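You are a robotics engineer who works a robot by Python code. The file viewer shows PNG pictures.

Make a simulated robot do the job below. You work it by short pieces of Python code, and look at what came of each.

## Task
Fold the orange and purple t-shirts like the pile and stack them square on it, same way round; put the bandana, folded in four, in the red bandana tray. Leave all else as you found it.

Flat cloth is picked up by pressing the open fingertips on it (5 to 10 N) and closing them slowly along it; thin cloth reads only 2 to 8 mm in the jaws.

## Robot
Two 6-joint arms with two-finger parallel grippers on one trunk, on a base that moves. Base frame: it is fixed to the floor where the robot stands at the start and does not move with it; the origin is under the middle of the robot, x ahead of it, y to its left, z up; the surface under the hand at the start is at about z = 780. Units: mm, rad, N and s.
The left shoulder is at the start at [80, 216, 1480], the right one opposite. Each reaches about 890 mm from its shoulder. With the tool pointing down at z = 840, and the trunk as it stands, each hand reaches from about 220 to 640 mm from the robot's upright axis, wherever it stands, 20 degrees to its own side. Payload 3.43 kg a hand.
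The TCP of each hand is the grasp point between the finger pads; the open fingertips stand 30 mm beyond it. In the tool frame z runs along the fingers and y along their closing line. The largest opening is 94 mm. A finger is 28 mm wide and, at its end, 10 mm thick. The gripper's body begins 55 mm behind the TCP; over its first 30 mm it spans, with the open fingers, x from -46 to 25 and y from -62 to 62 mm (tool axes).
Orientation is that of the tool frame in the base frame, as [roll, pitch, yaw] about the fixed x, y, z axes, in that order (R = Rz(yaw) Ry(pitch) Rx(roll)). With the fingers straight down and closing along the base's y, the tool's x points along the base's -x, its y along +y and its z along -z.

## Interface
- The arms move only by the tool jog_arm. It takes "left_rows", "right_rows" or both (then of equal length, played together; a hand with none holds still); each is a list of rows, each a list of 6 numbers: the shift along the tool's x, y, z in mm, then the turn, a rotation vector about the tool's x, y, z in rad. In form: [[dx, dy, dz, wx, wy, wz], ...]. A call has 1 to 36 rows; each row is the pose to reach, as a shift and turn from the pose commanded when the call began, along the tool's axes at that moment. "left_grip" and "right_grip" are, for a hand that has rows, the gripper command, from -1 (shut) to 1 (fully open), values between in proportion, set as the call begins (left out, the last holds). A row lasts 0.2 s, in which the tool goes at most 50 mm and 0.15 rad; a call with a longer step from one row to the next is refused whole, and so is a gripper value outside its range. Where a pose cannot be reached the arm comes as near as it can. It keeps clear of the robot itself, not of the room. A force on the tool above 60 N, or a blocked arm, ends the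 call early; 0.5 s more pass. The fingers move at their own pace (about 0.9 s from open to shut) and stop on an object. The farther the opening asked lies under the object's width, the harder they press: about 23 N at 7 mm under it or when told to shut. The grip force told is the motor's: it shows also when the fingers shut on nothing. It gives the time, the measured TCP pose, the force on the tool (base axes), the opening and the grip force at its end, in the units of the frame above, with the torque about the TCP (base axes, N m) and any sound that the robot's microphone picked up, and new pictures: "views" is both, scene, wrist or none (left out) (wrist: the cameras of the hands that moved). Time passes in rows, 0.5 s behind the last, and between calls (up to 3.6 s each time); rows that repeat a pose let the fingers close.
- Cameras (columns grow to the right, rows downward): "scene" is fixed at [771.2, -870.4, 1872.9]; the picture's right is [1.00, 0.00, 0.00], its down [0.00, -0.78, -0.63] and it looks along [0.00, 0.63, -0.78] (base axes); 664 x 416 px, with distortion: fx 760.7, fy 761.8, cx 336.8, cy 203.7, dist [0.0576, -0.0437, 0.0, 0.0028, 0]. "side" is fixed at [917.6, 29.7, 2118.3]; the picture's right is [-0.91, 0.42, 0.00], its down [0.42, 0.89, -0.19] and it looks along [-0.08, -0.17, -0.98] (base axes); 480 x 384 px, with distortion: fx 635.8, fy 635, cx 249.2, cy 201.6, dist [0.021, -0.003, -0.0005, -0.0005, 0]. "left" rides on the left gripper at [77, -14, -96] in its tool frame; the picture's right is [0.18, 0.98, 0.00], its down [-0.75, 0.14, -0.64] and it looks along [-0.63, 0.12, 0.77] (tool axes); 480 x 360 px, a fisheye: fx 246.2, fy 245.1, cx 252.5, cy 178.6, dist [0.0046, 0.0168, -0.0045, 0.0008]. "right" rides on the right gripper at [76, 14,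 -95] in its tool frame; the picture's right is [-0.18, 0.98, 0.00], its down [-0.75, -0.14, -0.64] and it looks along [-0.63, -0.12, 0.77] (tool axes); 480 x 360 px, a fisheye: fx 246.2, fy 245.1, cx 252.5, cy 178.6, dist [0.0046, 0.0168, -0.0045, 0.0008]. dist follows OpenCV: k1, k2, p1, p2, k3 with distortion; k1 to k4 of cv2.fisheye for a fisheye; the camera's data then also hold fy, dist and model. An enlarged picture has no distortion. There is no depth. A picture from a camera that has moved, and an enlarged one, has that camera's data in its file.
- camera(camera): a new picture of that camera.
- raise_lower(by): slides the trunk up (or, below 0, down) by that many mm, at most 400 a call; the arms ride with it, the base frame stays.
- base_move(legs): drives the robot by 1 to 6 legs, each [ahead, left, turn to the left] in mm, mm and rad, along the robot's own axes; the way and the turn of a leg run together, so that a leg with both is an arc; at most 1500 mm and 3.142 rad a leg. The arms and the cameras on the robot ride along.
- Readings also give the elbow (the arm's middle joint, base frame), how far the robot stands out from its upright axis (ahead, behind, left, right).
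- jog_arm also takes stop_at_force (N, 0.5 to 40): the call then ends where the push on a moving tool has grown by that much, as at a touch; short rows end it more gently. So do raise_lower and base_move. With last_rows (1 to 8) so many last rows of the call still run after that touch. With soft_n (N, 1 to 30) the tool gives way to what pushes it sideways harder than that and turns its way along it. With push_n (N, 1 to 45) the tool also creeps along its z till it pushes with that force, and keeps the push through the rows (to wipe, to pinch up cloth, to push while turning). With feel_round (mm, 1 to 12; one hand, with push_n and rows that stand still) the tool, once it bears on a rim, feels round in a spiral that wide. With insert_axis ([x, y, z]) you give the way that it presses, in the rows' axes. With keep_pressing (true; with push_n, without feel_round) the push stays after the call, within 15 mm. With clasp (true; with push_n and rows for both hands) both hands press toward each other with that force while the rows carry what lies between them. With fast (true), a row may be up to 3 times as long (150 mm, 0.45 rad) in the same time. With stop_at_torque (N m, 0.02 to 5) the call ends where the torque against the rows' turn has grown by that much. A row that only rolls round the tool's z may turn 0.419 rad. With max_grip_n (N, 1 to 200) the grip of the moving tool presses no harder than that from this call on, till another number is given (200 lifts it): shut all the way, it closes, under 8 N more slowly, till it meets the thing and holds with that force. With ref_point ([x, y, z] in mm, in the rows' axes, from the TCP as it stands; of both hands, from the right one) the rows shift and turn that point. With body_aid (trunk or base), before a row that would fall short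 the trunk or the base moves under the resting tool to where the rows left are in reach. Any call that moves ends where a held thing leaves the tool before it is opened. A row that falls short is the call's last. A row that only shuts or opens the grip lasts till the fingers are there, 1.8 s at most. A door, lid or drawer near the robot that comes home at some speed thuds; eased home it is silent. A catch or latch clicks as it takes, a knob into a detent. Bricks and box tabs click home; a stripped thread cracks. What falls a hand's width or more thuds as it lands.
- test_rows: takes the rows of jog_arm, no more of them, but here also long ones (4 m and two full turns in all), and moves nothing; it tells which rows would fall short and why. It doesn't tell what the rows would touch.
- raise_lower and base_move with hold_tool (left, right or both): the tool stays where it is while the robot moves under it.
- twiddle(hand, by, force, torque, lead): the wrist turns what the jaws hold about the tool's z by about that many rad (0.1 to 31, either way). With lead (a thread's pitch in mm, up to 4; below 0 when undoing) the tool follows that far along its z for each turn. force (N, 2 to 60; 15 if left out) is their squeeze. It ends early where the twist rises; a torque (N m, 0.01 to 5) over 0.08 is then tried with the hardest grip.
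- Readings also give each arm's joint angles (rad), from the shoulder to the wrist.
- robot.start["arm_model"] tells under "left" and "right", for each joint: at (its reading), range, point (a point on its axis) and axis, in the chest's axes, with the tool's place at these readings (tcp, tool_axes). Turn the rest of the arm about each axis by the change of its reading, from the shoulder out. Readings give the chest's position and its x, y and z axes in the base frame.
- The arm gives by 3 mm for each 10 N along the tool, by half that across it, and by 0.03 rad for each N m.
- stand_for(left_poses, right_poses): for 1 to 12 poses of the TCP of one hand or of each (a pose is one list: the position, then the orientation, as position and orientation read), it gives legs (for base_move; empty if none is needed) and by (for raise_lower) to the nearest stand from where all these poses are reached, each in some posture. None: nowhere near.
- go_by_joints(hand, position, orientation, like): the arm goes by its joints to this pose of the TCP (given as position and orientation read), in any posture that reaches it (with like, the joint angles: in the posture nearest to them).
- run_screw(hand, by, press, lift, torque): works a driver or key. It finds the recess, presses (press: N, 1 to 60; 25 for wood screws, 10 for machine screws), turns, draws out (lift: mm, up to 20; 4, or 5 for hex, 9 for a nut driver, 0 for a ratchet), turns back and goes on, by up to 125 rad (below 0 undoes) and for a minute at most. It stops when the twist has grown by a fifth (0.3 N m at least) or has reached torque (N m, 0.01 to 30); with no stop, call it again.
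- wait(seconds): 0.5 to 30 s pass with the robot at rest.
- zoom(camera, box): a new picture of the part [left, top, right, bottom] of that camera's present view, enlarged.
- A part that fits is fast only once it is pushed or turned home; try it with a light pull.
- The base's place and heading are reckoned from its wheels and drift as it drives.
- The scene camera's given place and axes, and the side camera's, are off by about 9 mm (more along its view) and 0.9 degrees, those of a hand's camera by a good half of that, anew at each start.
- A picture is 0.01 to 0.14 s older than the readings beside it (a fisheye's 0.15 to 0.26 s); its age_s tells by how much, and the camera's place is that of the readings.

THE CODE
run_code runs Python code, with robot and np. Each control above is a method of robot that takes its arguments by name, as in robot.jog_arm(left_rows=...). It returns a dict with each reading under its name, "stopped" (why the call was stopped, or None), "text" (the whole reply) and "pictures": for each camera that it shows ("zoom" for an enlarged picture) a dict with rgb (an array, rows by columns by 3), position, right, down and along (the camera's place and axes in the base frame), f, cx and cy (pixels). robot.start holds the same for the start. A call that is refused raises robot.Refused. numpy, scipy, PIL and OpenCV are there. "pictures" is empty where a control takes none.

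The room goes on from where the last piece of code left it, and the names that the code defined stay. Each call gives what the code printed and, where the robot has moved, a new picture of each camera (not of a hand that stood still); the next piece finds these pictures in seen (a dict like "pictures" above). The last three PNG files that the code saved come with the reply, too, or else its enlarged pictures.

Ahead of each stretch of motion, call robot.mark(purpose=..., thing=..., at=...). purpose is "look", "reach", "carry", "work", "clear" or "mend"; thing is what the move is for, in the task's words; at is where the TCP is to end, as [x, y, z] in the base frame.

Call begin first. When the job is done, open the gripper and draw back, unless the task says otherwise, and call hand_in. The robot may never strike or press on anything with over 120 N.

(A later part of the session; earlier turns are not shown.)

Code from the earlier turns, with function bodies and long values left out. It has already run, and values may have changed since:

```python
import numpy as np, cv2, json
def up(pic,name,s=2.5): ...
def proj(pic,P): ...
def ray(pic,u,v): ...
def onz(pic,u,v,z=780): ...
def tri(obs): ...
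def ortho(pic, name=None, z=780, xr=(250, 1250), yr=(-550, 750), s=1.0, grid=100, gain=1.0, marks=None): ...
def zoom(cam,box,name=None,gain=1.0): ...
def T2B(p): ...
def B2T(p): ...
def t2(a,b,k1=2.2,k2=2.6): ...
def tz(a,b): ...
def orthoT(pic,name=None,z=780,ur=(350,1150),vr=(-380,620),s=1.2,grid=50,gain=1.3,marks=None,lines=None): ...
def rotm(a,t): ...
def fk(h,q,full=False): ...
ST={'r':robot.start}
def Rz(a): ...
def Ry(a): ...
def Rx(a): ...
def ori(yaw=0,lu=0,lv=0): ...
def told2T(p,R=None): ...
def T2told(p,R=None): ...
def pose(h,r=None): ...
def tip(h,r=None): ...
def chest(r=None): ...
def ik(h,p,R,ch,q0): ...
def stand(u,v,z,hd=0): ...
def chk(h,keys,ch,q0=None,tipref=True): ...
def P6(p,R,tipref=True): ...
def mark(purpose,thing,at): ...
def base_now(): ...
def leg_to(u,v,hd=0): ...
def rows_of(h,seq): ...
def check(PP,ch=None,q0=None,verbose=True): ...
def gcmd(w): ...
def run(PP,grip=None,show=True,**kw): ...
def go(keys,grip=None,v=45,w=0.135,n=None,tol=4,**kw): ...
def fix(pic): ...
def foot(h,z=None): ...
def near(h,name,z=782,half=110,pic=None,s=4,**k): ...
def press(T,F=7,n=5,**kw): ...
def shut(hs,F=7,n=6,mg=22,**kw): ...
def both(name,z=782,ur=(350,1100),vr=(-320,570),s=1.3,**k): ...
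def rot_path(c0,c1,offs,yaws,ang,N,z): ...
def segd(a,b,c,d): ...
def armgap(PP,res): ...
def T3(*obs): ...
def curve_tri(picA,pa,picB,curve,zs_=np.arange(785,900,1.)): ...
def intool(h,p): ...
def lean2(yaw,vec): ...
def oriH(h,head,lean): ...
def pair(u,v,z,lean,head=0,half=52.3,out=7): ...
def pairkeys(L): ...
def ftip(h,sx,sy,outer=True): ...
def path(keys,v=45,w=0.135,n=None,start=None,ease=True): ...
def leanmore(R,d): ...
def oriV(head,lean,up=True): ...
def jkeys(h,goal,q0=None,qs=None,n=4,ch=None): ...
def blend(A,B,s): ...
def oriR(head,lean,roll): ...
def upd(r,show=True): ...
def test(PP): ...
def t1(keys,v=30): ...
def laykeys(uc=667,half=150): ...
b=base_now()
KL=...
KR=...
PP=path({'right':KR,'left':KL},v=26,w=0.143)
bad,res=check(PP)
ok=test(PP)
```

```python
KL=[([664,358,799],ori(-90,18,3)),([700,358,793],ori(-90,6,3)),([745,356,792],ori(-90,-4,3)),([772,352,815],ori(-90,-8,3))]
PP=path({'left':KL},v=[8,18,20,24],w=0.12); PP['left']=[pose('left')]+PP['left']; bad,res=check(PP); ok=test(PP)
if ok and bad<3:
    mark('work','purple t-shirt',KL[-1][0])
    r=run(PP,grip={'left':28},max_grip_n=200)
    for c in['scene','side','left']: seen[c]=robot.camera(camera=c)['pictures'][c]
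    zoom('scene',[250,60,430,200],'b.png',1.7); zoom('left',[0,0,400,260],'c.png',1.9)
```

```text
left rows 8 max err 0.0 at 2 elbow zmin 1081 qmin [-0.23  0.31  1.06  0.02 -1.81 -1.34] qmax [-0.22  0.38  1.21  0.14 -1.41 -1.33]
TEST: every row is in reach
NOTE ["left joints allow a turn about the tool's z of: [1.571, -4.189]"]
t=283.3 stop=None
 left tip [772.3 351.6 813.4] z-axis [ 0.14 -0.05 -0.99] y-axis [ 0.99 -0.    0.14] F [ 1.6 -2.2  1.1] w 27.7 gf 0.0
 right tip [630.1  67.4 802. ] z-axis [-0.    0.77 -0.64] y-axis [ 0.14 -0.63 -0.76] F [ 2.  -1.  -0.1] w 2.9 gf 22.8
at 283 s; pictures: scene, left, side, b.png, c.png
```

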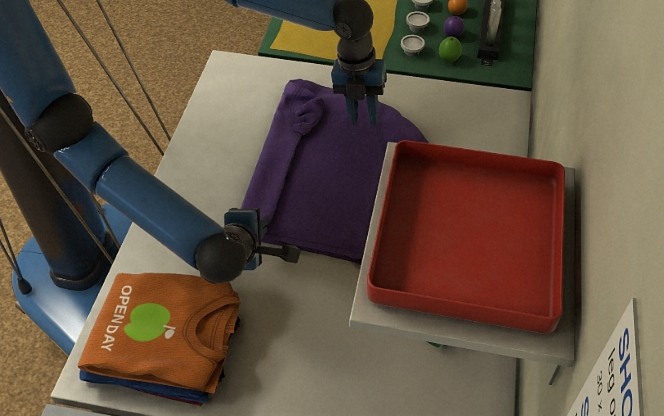

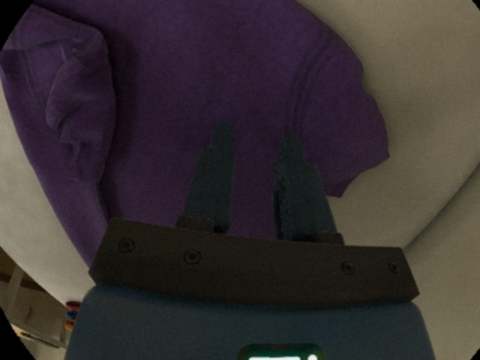

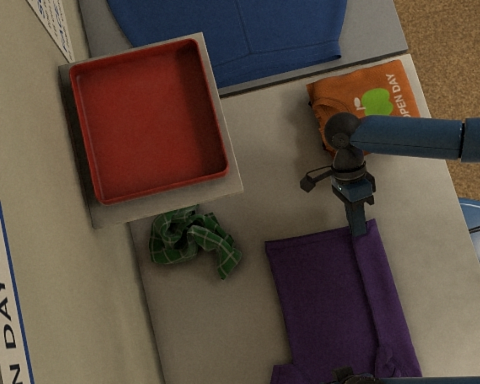

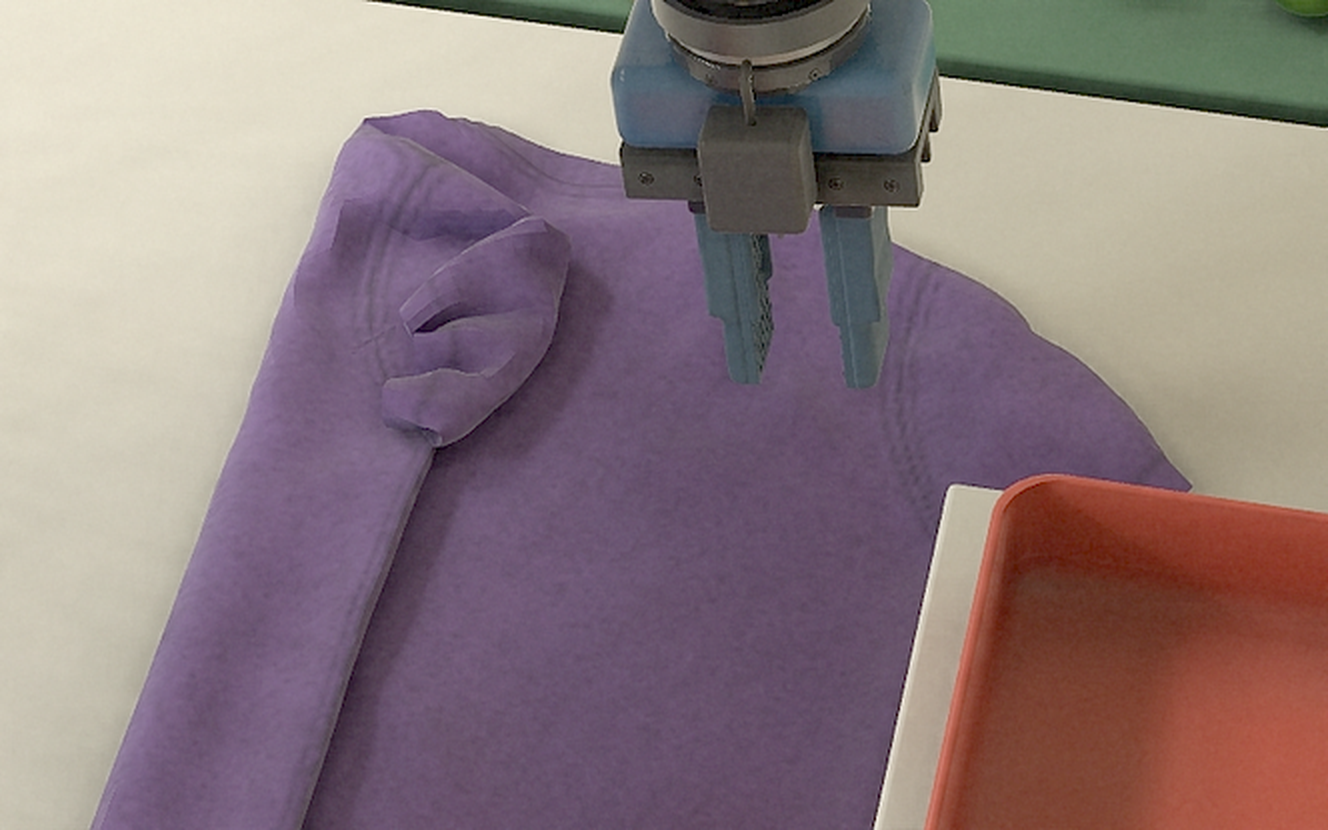

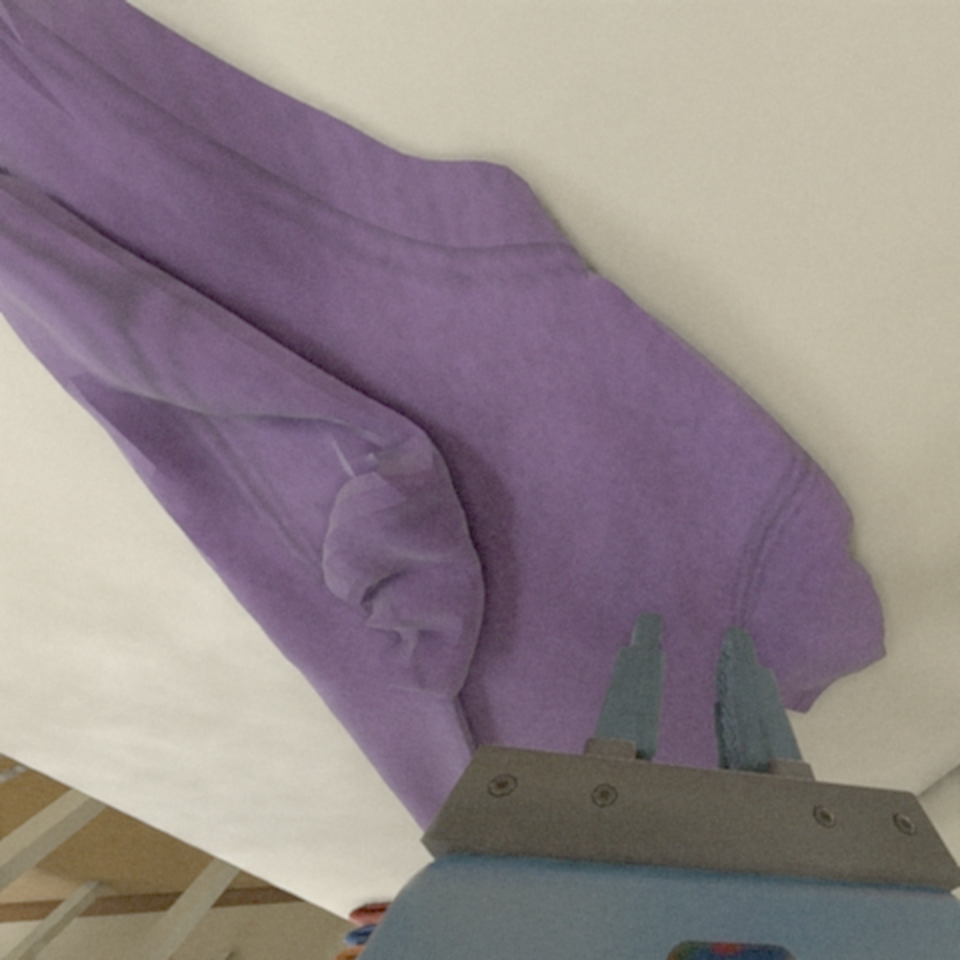

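```python
sa=zoom('scene',[275,85,345,145],'a.png',1.9); la=fix(zoom('left',[30,10,150,200],'b.png',2.1)); ra=fix(zoom('right',[110,40,180,110],'c.png',2.1))
```

```text
at 283 s; pictures: a.png, b.png, c.png
```

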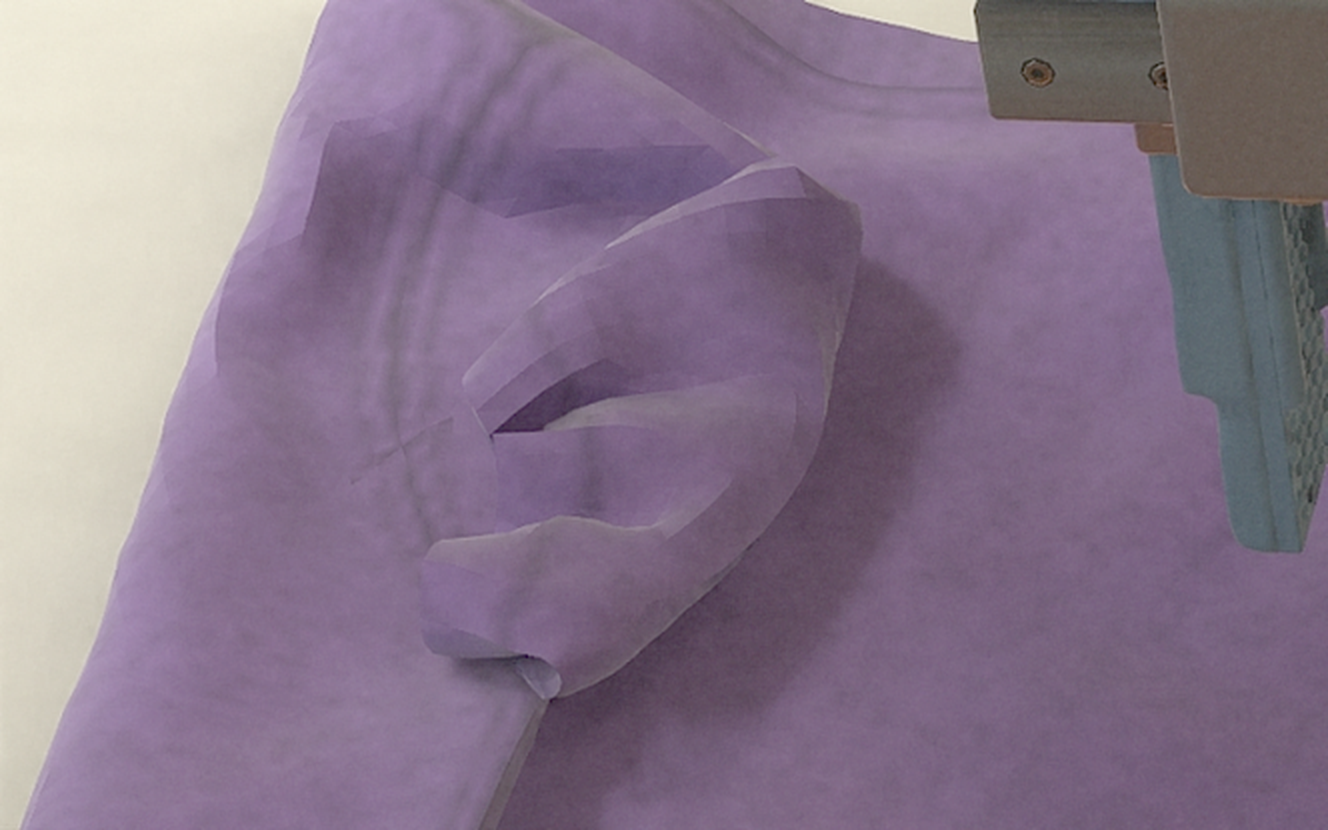

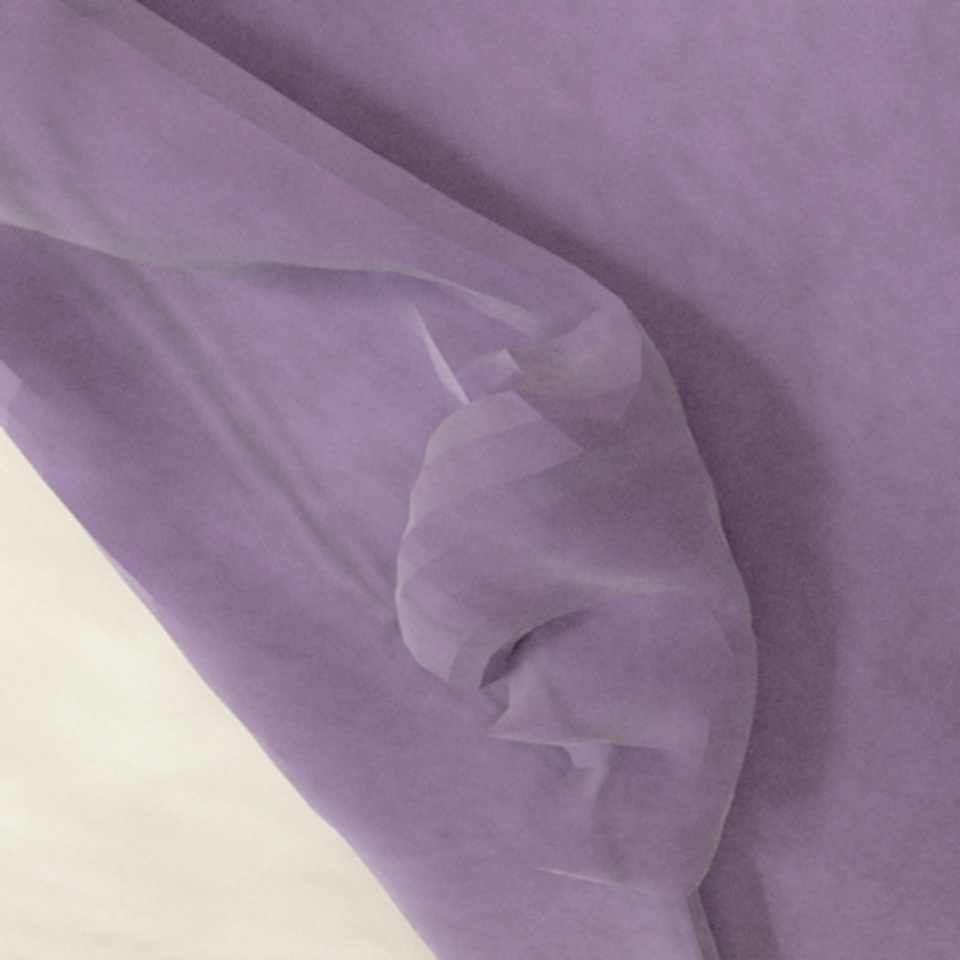

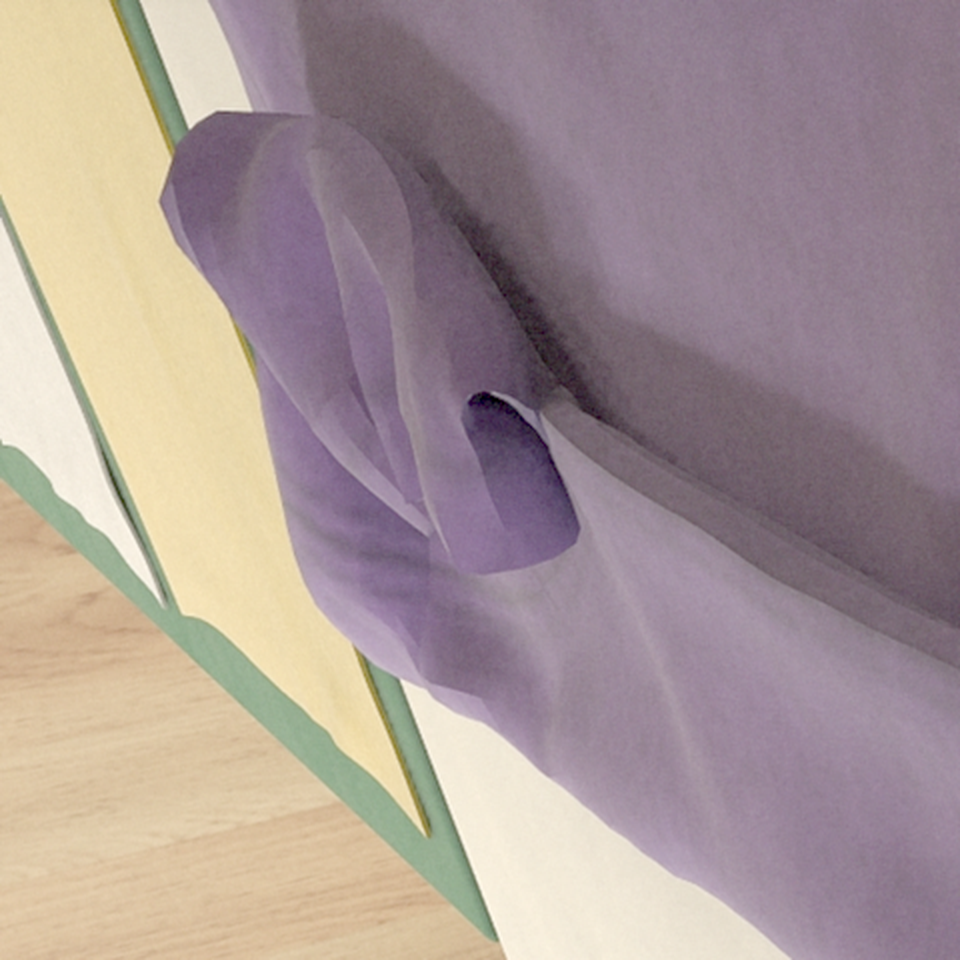

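```python
print('tip',T3((sa,492,434),(la,483,687)),T3((sa,492,434),(ra,415,505)))
print('tip2',T3((sa,463,380),(la,400,630)),T3((sa,463,380),(ra,430,535)))
print('top',T3((sa,795,167),(ra,162,203)),T3((sa,795,167),(la,515,393)))
print('apex',T3((sa,860,210),(ra,218,112)),T3((sa,860,210),(la,625,305)))
print('armpit',T3((sa,550,697),(la,697,890)),T3((sa,550,697),(ra,545,412)))
print('underarm corner',T3((sa,428,648),(ra,578,540)),T3((sa,428,555),(ra,470,572)))
print('seam',T3((sa,395,400),(la,320,530)))
orthoT(sa,'a.png',z=800,ur=(570,700),vr=(280,440),s=5,grid=10)
```

```text
tip (array([640., 347., 799.]), array([1.2, 1.2])) (array([635., 349., 795.]), array([4.9, 4.9]))
tip2 (array([633., 357., 799.]), array([1.6, 1.6])) (array([628., 362., 792.]), array([4.7, 4.7]))
top (array([668., 407., 801.]), array([5.4, 5.4])) (array([673., 399., 810.]), array([3.1, 3.1]))
apex (array([677., 414., 787.]), array([4.8, 4.8])) (array([681., 408., 793.]), array([2.4, 2.4]))
armpit (array([660., 296., 799.]), array([0.2, 0.2])) (array([652., 308., 785.]), array([5.5, 5.5]))
underarm corner (array([634., 315., 785.]), array([4.1, 4.1])) (array([632., 320., 798.]), array([5., 5.]))
seam (array([620., 366., 785.]), array([2.6, 2.6]))
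at 283 s; pictures: a.png
```

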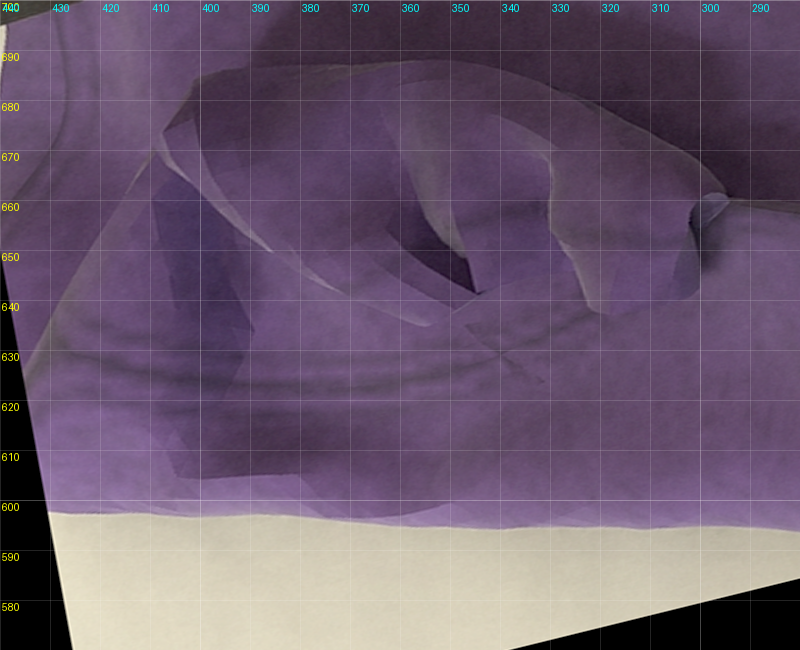

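```python
KL=[([720,353,840],ori(-90,-9,3)),([652,353,834],ori(-90,-10,3)),([638,353,808],ori(-90,-10,3)),([638,353,791.5],ori(-90,-10,3))]
PP=path({'left':KL},v=[40,40,24,12],w=0.12); bad,res=check(PP); ok=test(PP)
if ok and bad<3:
    mark('mend','purple t-shirt',KL[-1][0])
    r=run(PP,grip={'left':36})
    zoom('scene',[275,85,345,145],'a.png',1.9); zoom('left',[180,50,340,200],'b.png',2.1)
```

```text
left rows 7 max err 0.0 at 1 elbow zmin 1051 qmin [-0.33 -0.04  1.33 -0.01 -1.55 -1.33] qmax [-0.24  0.29  1.74  0.01 -1.42 -1.24]
TEST: every row is in reach
NOTE ["left joints allow a turn about the tool's z of: [1.745, -4.189]"]
t=285.1 stop=None
 left tip [637.2 352.8 792.4] z-axis [ 0.17 -0.06 -0.98] y-axis [0.99 0.01 0.17] F [-0.7 -0.4 -0.6] w 35.6 gf 0.0
 right tip [629.9  67.4 802. ] z-axis [-0.    0.77 -0.64] y-axis [ 0.14 -0.64 -0.76] F [ 2.  -0.5 -0.6] w 2.9 gf 22.9
at 285 s; pictures: scene, left, side, a.png, b.png
```

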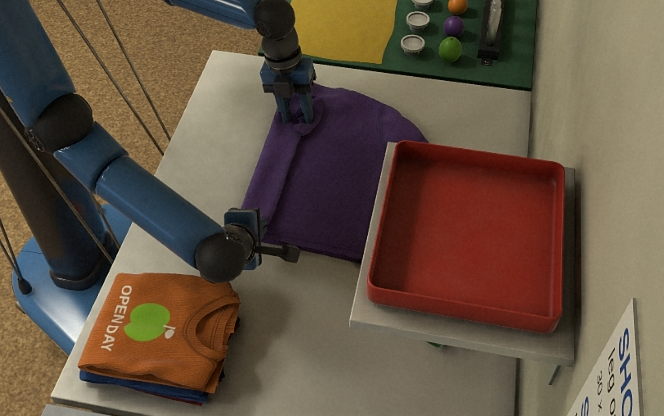

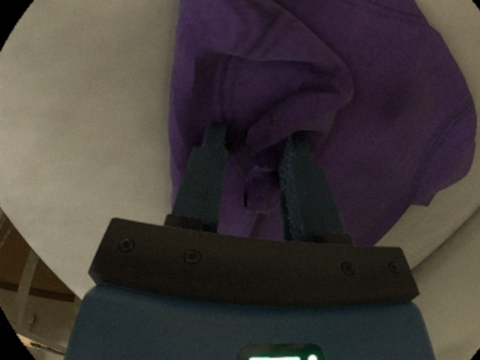

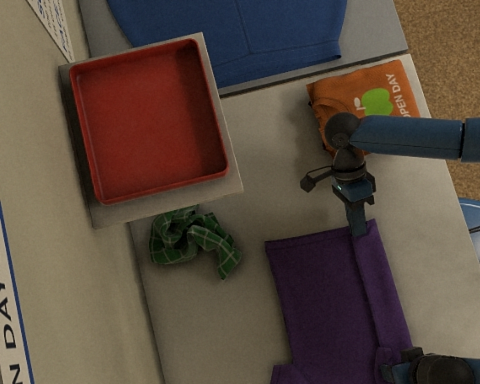

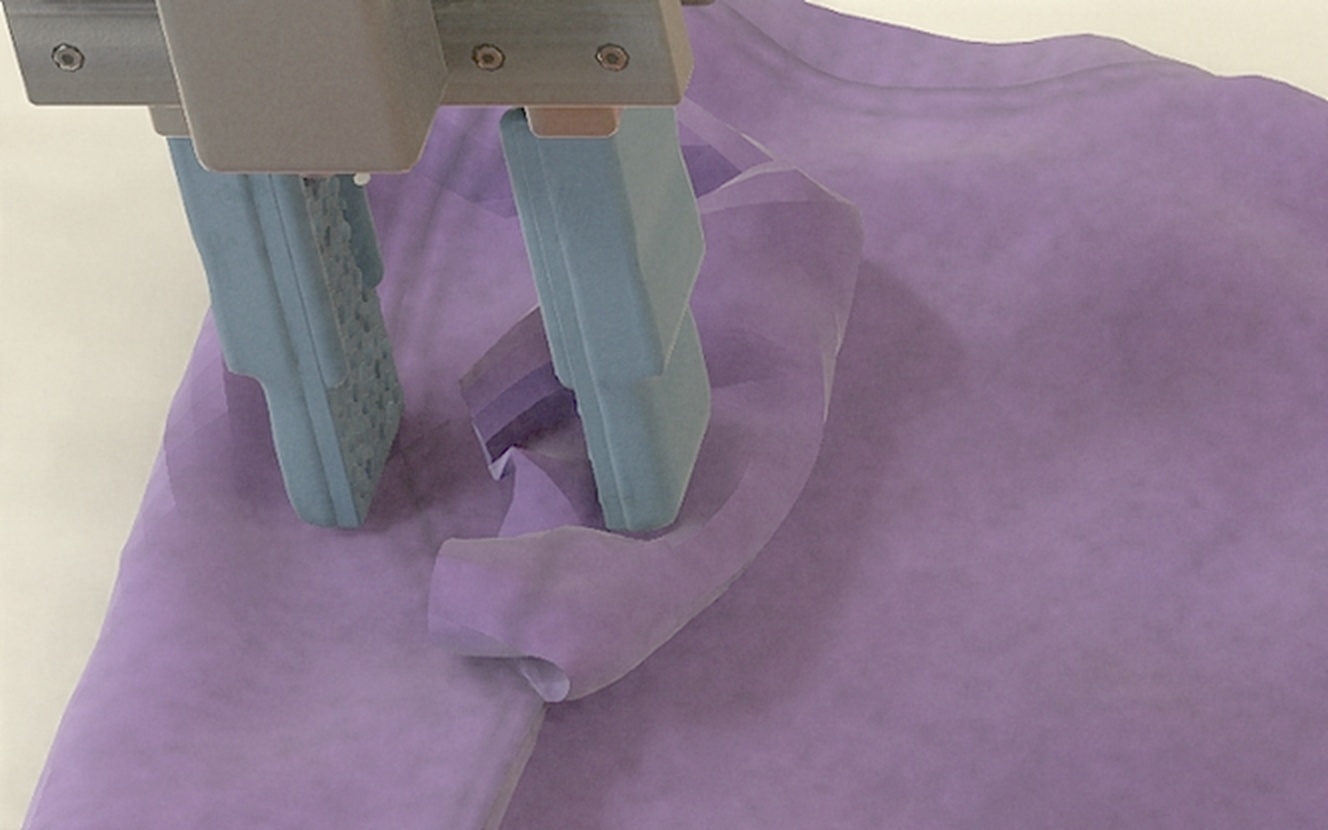

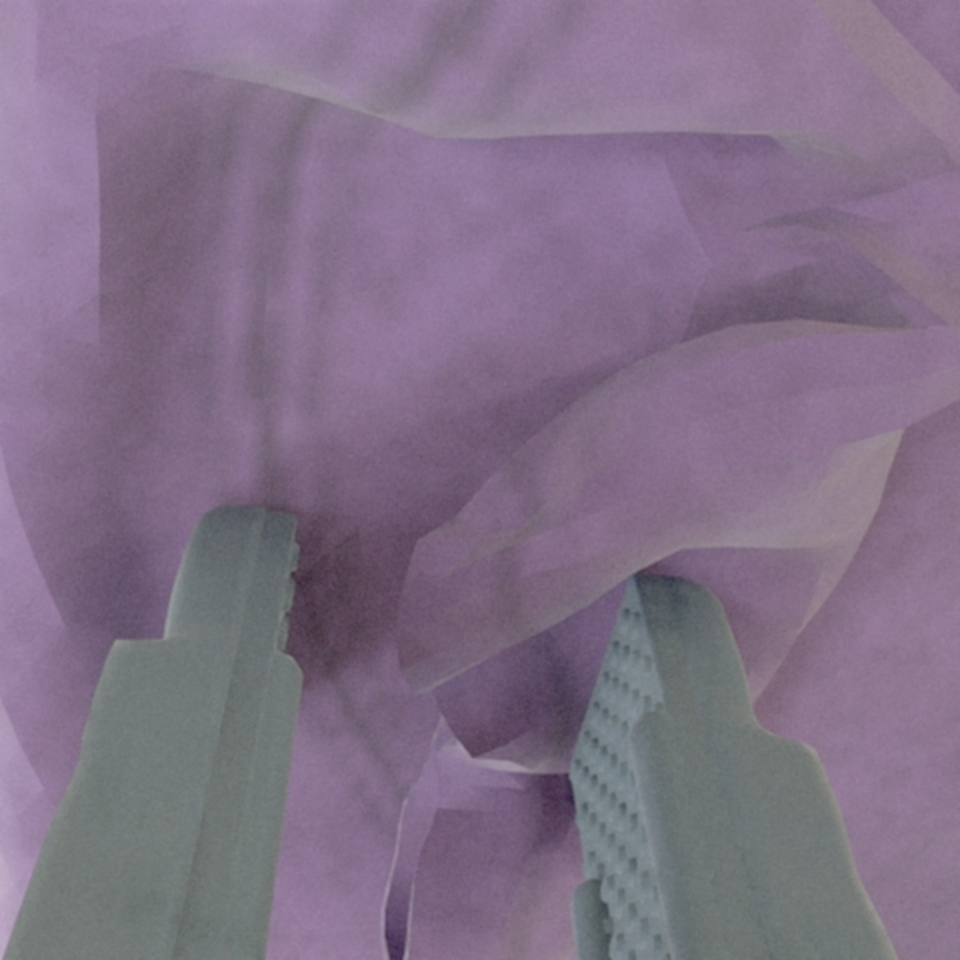

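```python
R=pose('left')[1]
PP={'left':[(np.array(p)-30*R[:,2],R) for p in([639,353,794],[641,353,795],[642,353,795],[642,353,795])]}
r=run(PP,grip={'left':0})
if ST['r']['left_gripper_width']>1.5:
    KL=[([650,353,818],ori(-90,-4,3)),([678,351,826],ori(-90,10,3)),([700,348,812],ori(-90,20,3)),([708,346,798],ori(-90,24,3))]
    PP=path({'left':KL},v=22,w=0.13); bad,res=check(PP); ok=test(PP)
    if ok and bad<3: r=run(PP)
zoom('scene',[265,75,375,155],'a.png',1.9); zoom('left',[100,20,360,220],'b.png',2.1)
```

```text
NOTE ["left joints allow a turn about the tool's z of: [1.745, -4.189]"]
t=286.5 stop=None
 left tip [642.3 353.  794.2] z-axis [ 0.17 -0.06 -0.98] y-axis [0.99 0.01 0.17] F [-0.6 -0.4  0.2] w 3.2 gf 4.7
 right tip [630.1  67.4 801.9] z-axis [-0.    0.77 -0.64] y-axis [ 0.14 -0.64 -0.76] F [ 2.2 -0.7 -0.4] w 2.9 gf 22.7
left rows 7 max err 0.0 at 4 elbow zmin 1052 qmin [-0.31 -0.    0.55  0.01 -1.78 -1.37] qmax [-0.22  0.68  1.65  0.14 -1.5  -1.25]
TEST: every row is in reach
NOTE ["left joints allow a turn about the tool's z of: [1.571, -4.363]"]
t=288.5 stop=None
 left tip [708.3 346.4 798.8] z-axis [-0.41 -0.05 -0.91] y-axis [ 0.91 -0.01 -0.41] F [-0.9  0.9  3. ] w 3.2 gf 4.3
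 right tip [630.5  67.2 801.7] z-axis [-0.    0.77 -0.64] y-axis [ 0.14 -0.64 -0.76] F [ 2.6 -0.5 -1.4] w 2.9 gf 22.7
at 289 s; pictures: scene, left, side, a.png, b.png
```

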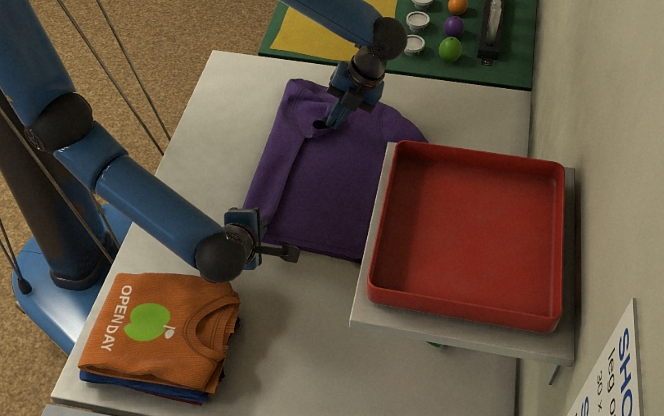

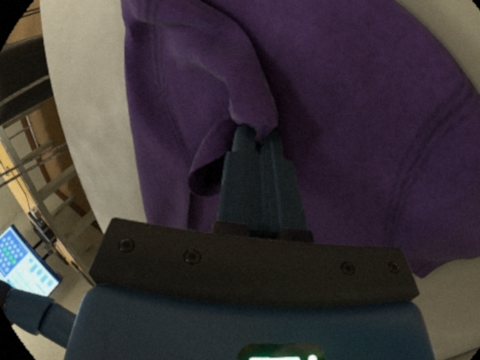

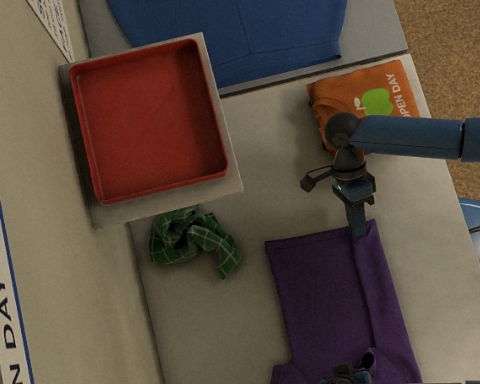

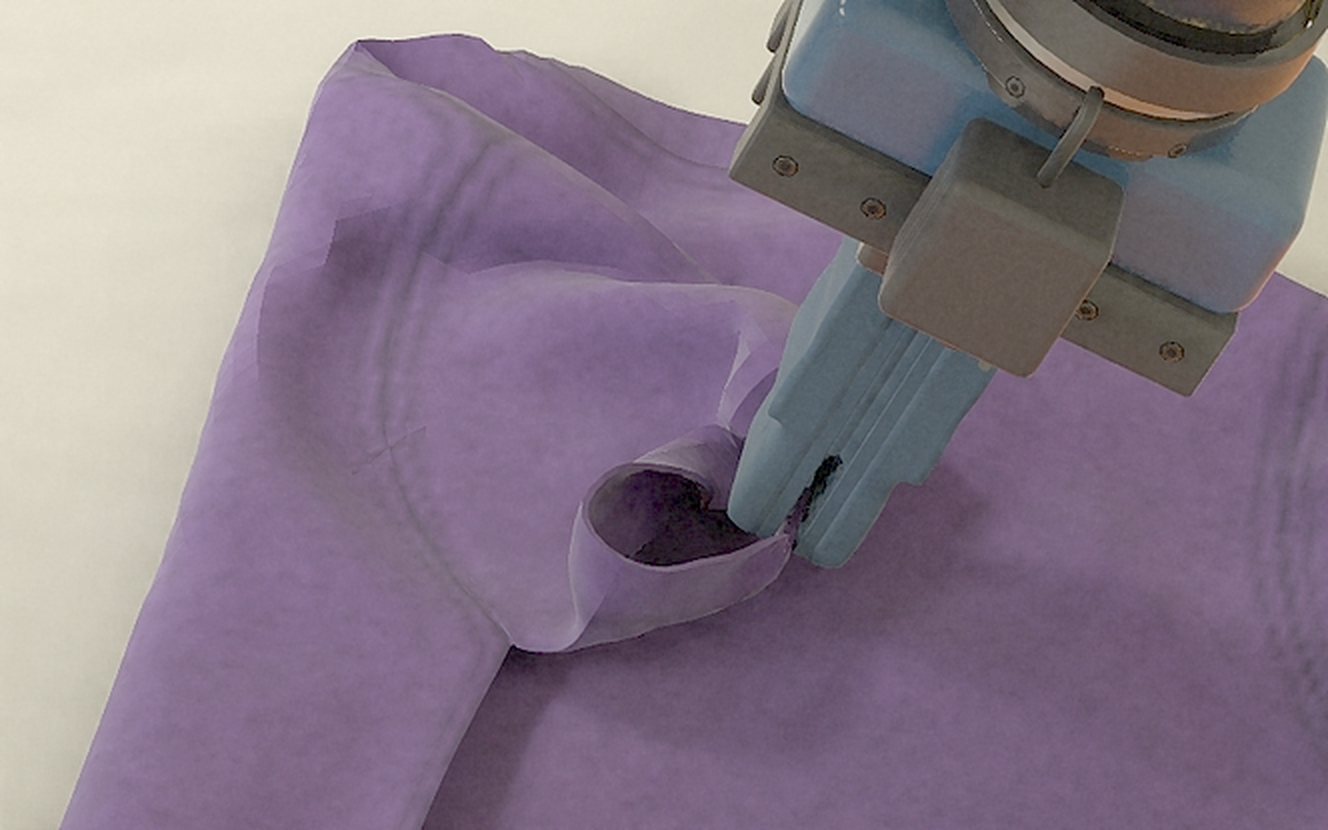

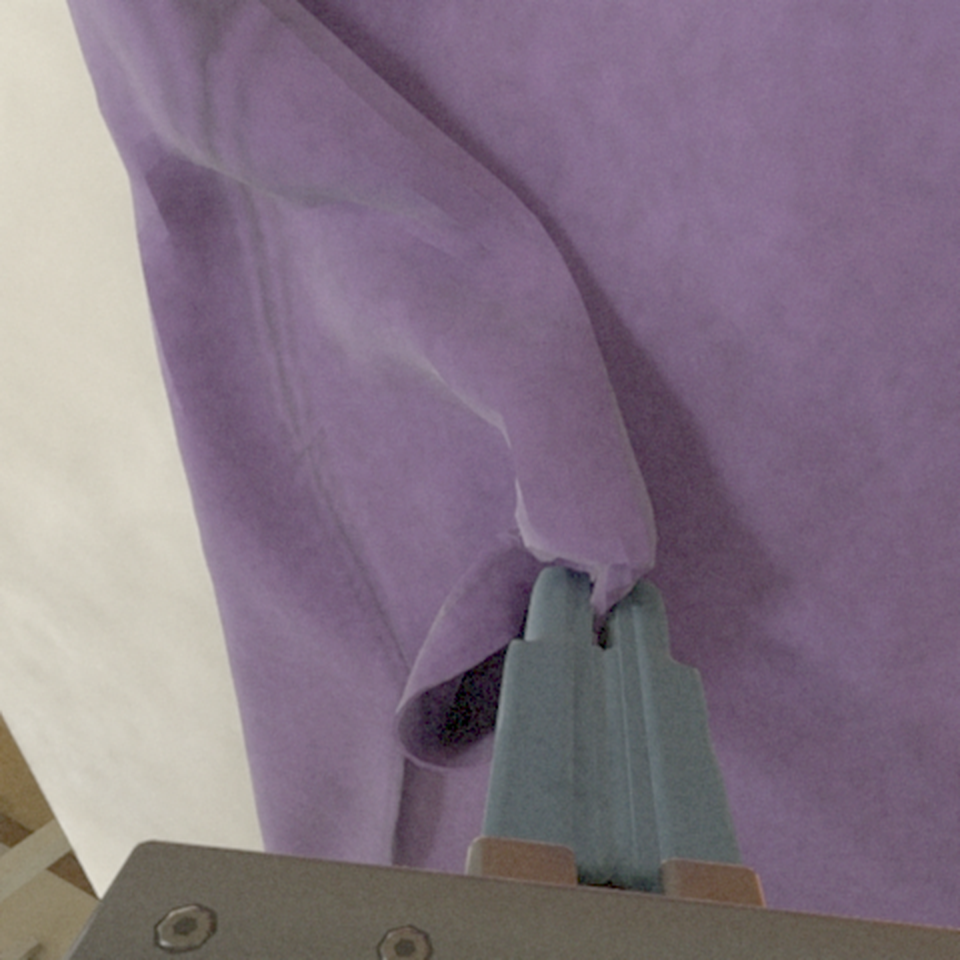

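```python
RRn=pose('right')[1]
KL=[([714,346,799],ori(-90,21,3)),([745,346,794],ori(-90,6,3)),([775,346,812],ori(-90,-6,3)),([805,346,870],ori(-90,-12,3)),([835,345,905],ori(-90,-10,3))]
KR=[([630,64,807],RRn),([630,28,806],RRn),([650,15,840],ori(-165,0,-38)),([740,30,885],ori(-125,-4,-14)),([805,48,905],ori(-90,-4,0))]
PP=path({'left':KL,'right':KR},v=[8,16,24,40,40],w=0.14); PP={h:[pose(h)]+PP[h] for h in PP}; bad,res=check(PP); ok=test(PP)
if ok and bad<3:
    mark('reach','purple t-shirt',KL[-1][0])
    r=run(PP,grip={'left':32,'right':28},max_grip_n=200)
    for c in['scene','side','left','right']: seen[c]=robot.camera(camera=c)['pictures'][c]
    both('a.png',ur=(500,960),vr=(-20,540),s=2.0,z=786); zoom('scene',[220,60,440,270],'b.png',1.7)
```

```text
left rows 18 max err 0.0 at 2 elbow zmin 1093 qmin [-0.24  0.38  0.55  0.   -1.63 -1.37] qmax [-0.22  0.68  1.29  0.14 -1.41 -1.33]
right rows 18 max err 0.0 at 16 elbow zmin 1062 qmin [-0.01  0.15  1.15 -0.   -1.83  1.58] qmax [ 0.5   0.47  1.52  0.79 -1.71  2.55]
min wrist dist 309, tcp dist 300
TEST: every row is in reach
NOTE ["left joints allow a turn about the tool's z of: [1.571, -4.189]", "right joints allow a turn about the tool's z of: [1.396, -4.538]"]
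t=293.4 stop=None
 left tip [834.1 345.2 904.9] z-axis [ 0.18 -0.05 -0.98] y-axis [0.98 0.   0.18] F [-0.3  0.1  0.9] w 32.0 gf 0.0
 right tip [805.1  48.2 905. ] z-axis [ 0.07 -0.   -1.  ] y-axis [ 1.   -0.    0.07] F [-0.4 -0.5  0. ] w 27.7 gf 0.1
at 293 s; pictures: scene, right, left, side, a.png, b.png
```

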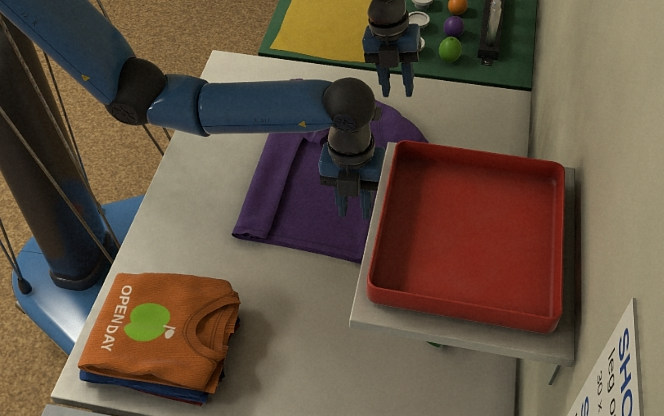

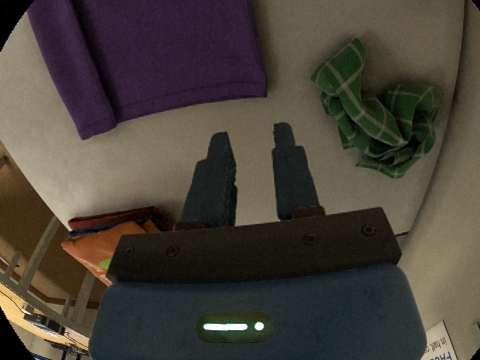

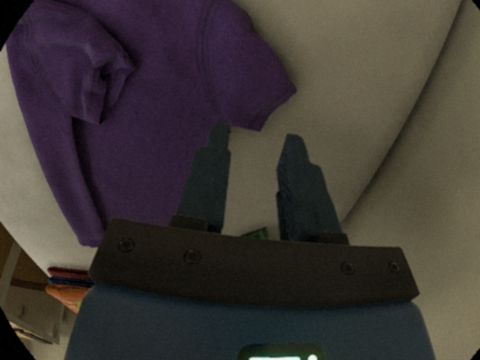

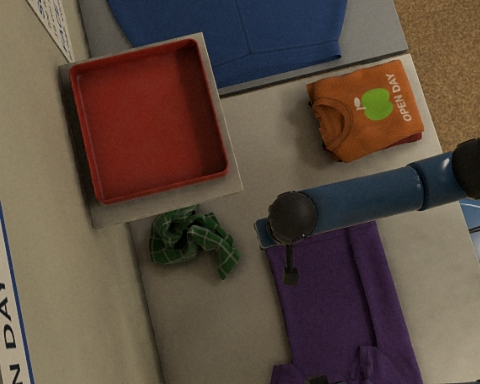

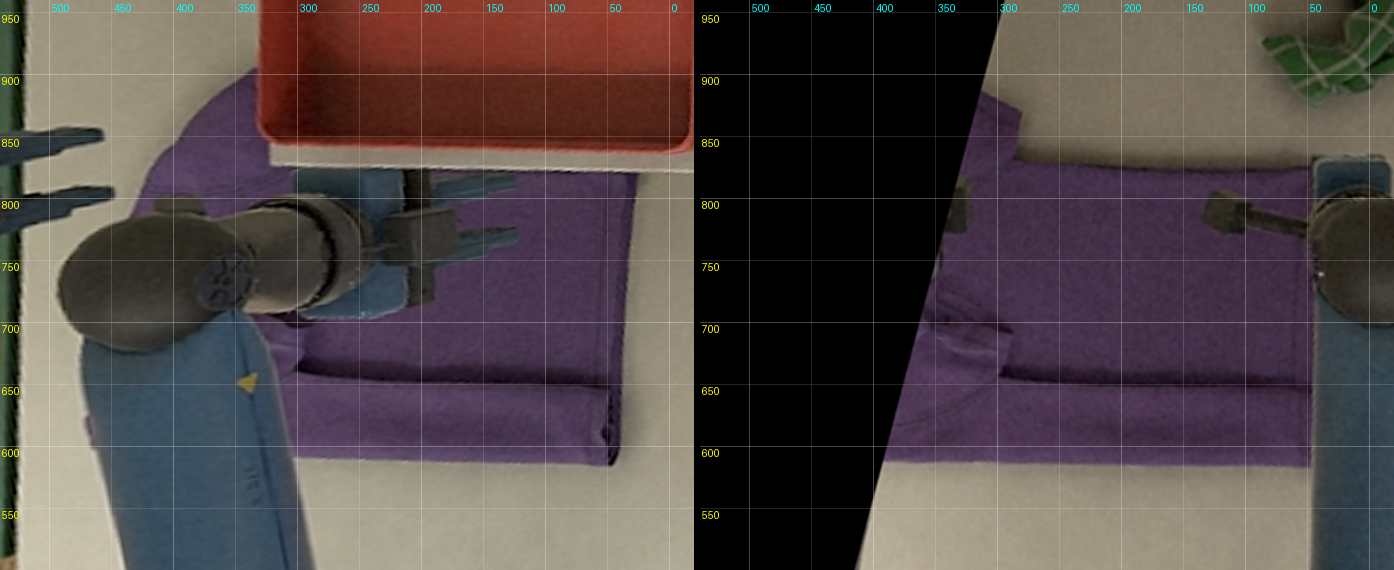

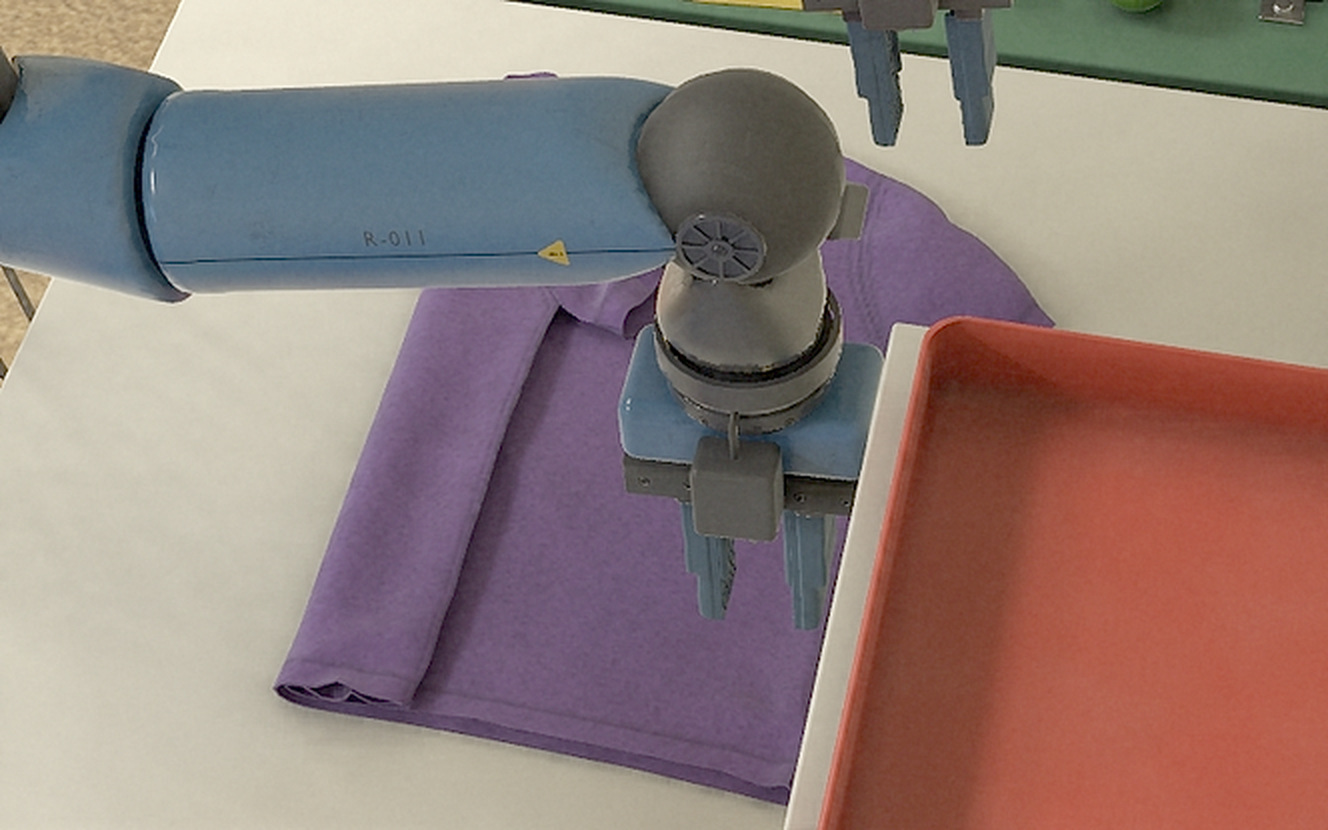

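```python
zl=fix(zoom('left',[0,0,330,200])); zr=fix(zoom('right',[20,0,320,150]))
orthoT(zl,'a.png',z=784,ur=(570,930),vr=(240,480),s=2.6,grid=20,gain=1.9,lines=foot('left'))
orthoT(zr,'b.png',z=784,ur=(570,870),vr=(0,220),s=3,grid=20,gain=1.9,lines=foot('right'))
```

```text
at 293 s; pictures: a.png, b.png
```

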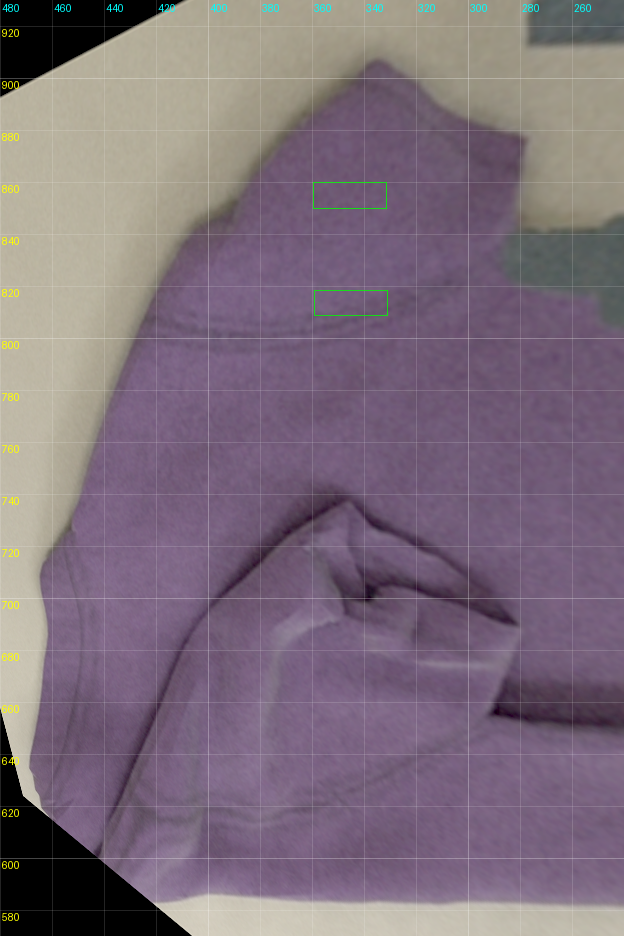

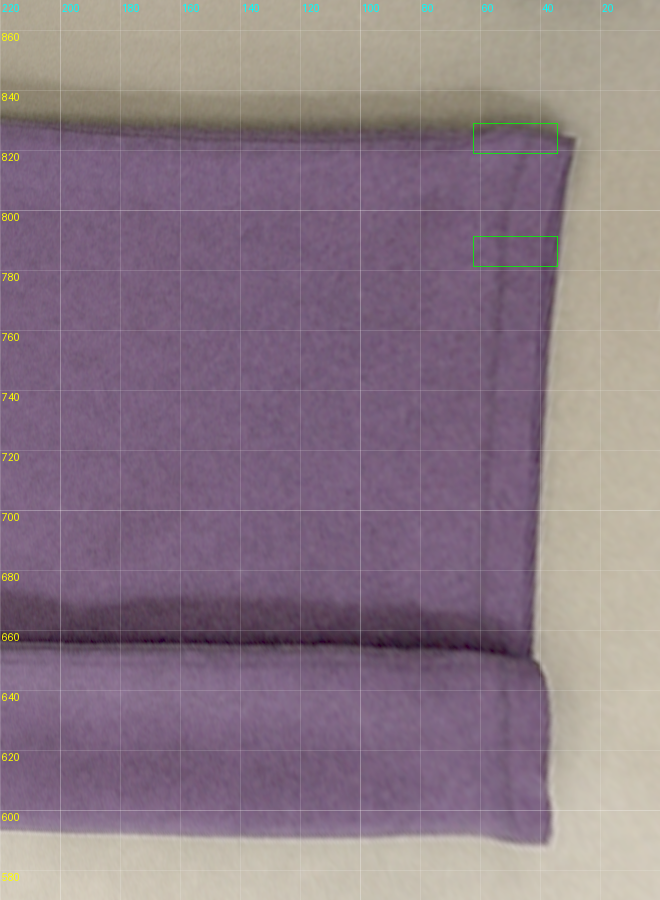

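```python
mark('reach','purple t-shirt',[882,333,786])
r=go({'left':[([882,333,922],ori(-90,-2,2))],'right':[([812,52,922],ori(-90,0,2))]},grip={'left':27,'right':28},v=30)
r=upd(robot.raise_lower(by=-125))
r=press({'left':[882,333,785],'right':[813,52,785]},F=6,n=4)
zoom('left',[180,50,340,200],'a.png',2.0); zoom('right',[170,50,330,200],'b.png',2.0)
```

```text
left rows 2 max err 0.0 at 0 elbow zmin 1153 qmin [-0.22  0.66  0.68  0.02 -1.55 -1.35] qmax [-0.22  0.86  1.01  0.03 -1.49 -1.35]
right rows 2 max err 0.0 at 1 elbow zmin 1117 qmin [-0.03  0.51  1.24 -0.04 -1.79  1.59] qmax [-0.02  0.55  1.27 -0.02 -1.75  1.59]
min wrist dist 288, tcp dist 289
NOTE ["left joints allow a turn about the tool's z of: [1.571, -4.363]", "right joints allow a turn about the tool's z of: [1.396, -4.538]"]
t=295.3 stop=None
 left tip [882.4 332.9 922.2] z-axis [ 0.03 -0.03 -1.  ] y-axis [1.   0.   0.03] F [ 1.5 -0.5  1.1] w 27.4 gf 0.0
 right tip [812.6  51.8 920.8] z-axis [ 0.   -0.03 -1.  ] y-axis [ 1. -0.  0.] F [ 0.9 -0.   0.8] w 27.7 gf 0.0
t=297.4 stop=None
 left tip [882.1 332.6 797.5] z-axis [ 0.03 -0.03 -1.  ] y-axis [1.   0.   0.03] F [ 0.9 -1.3  0.6] w 27.4 gf 0.0
 right tip [812.3  51.7 796.5] z-axis [ 0.   -0.03 -1.  ] y-axis [ 1. -0.  0.] F [-0.1  0.9  0.3] w 27.7 gf 0.0
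NOTE ["left joints allow a turn about the tool's z of: [1.571, -4.363]", "right joints allow a turn about the tool's z of: [1.396, -4.538]"]
t=298.4 stop=None
 left tip [882.9 332.6 785. ] z-axis [ 0.03 -0.03 -1.  ] y-axis [1.   0.   0.03] F [-0.1 -1.   5.9] w 27.4 gf 0.4
 right tip [813.1  51.8 782.7] z-axis [ 0.   -0.03 -1.  ] y-axis [ 1. -0.  0.] F [-1.4 -1.   3.3] w 28.1 gf 0.9
at 298 s; pictures: scene, right, left, side, a.png, b.png
```

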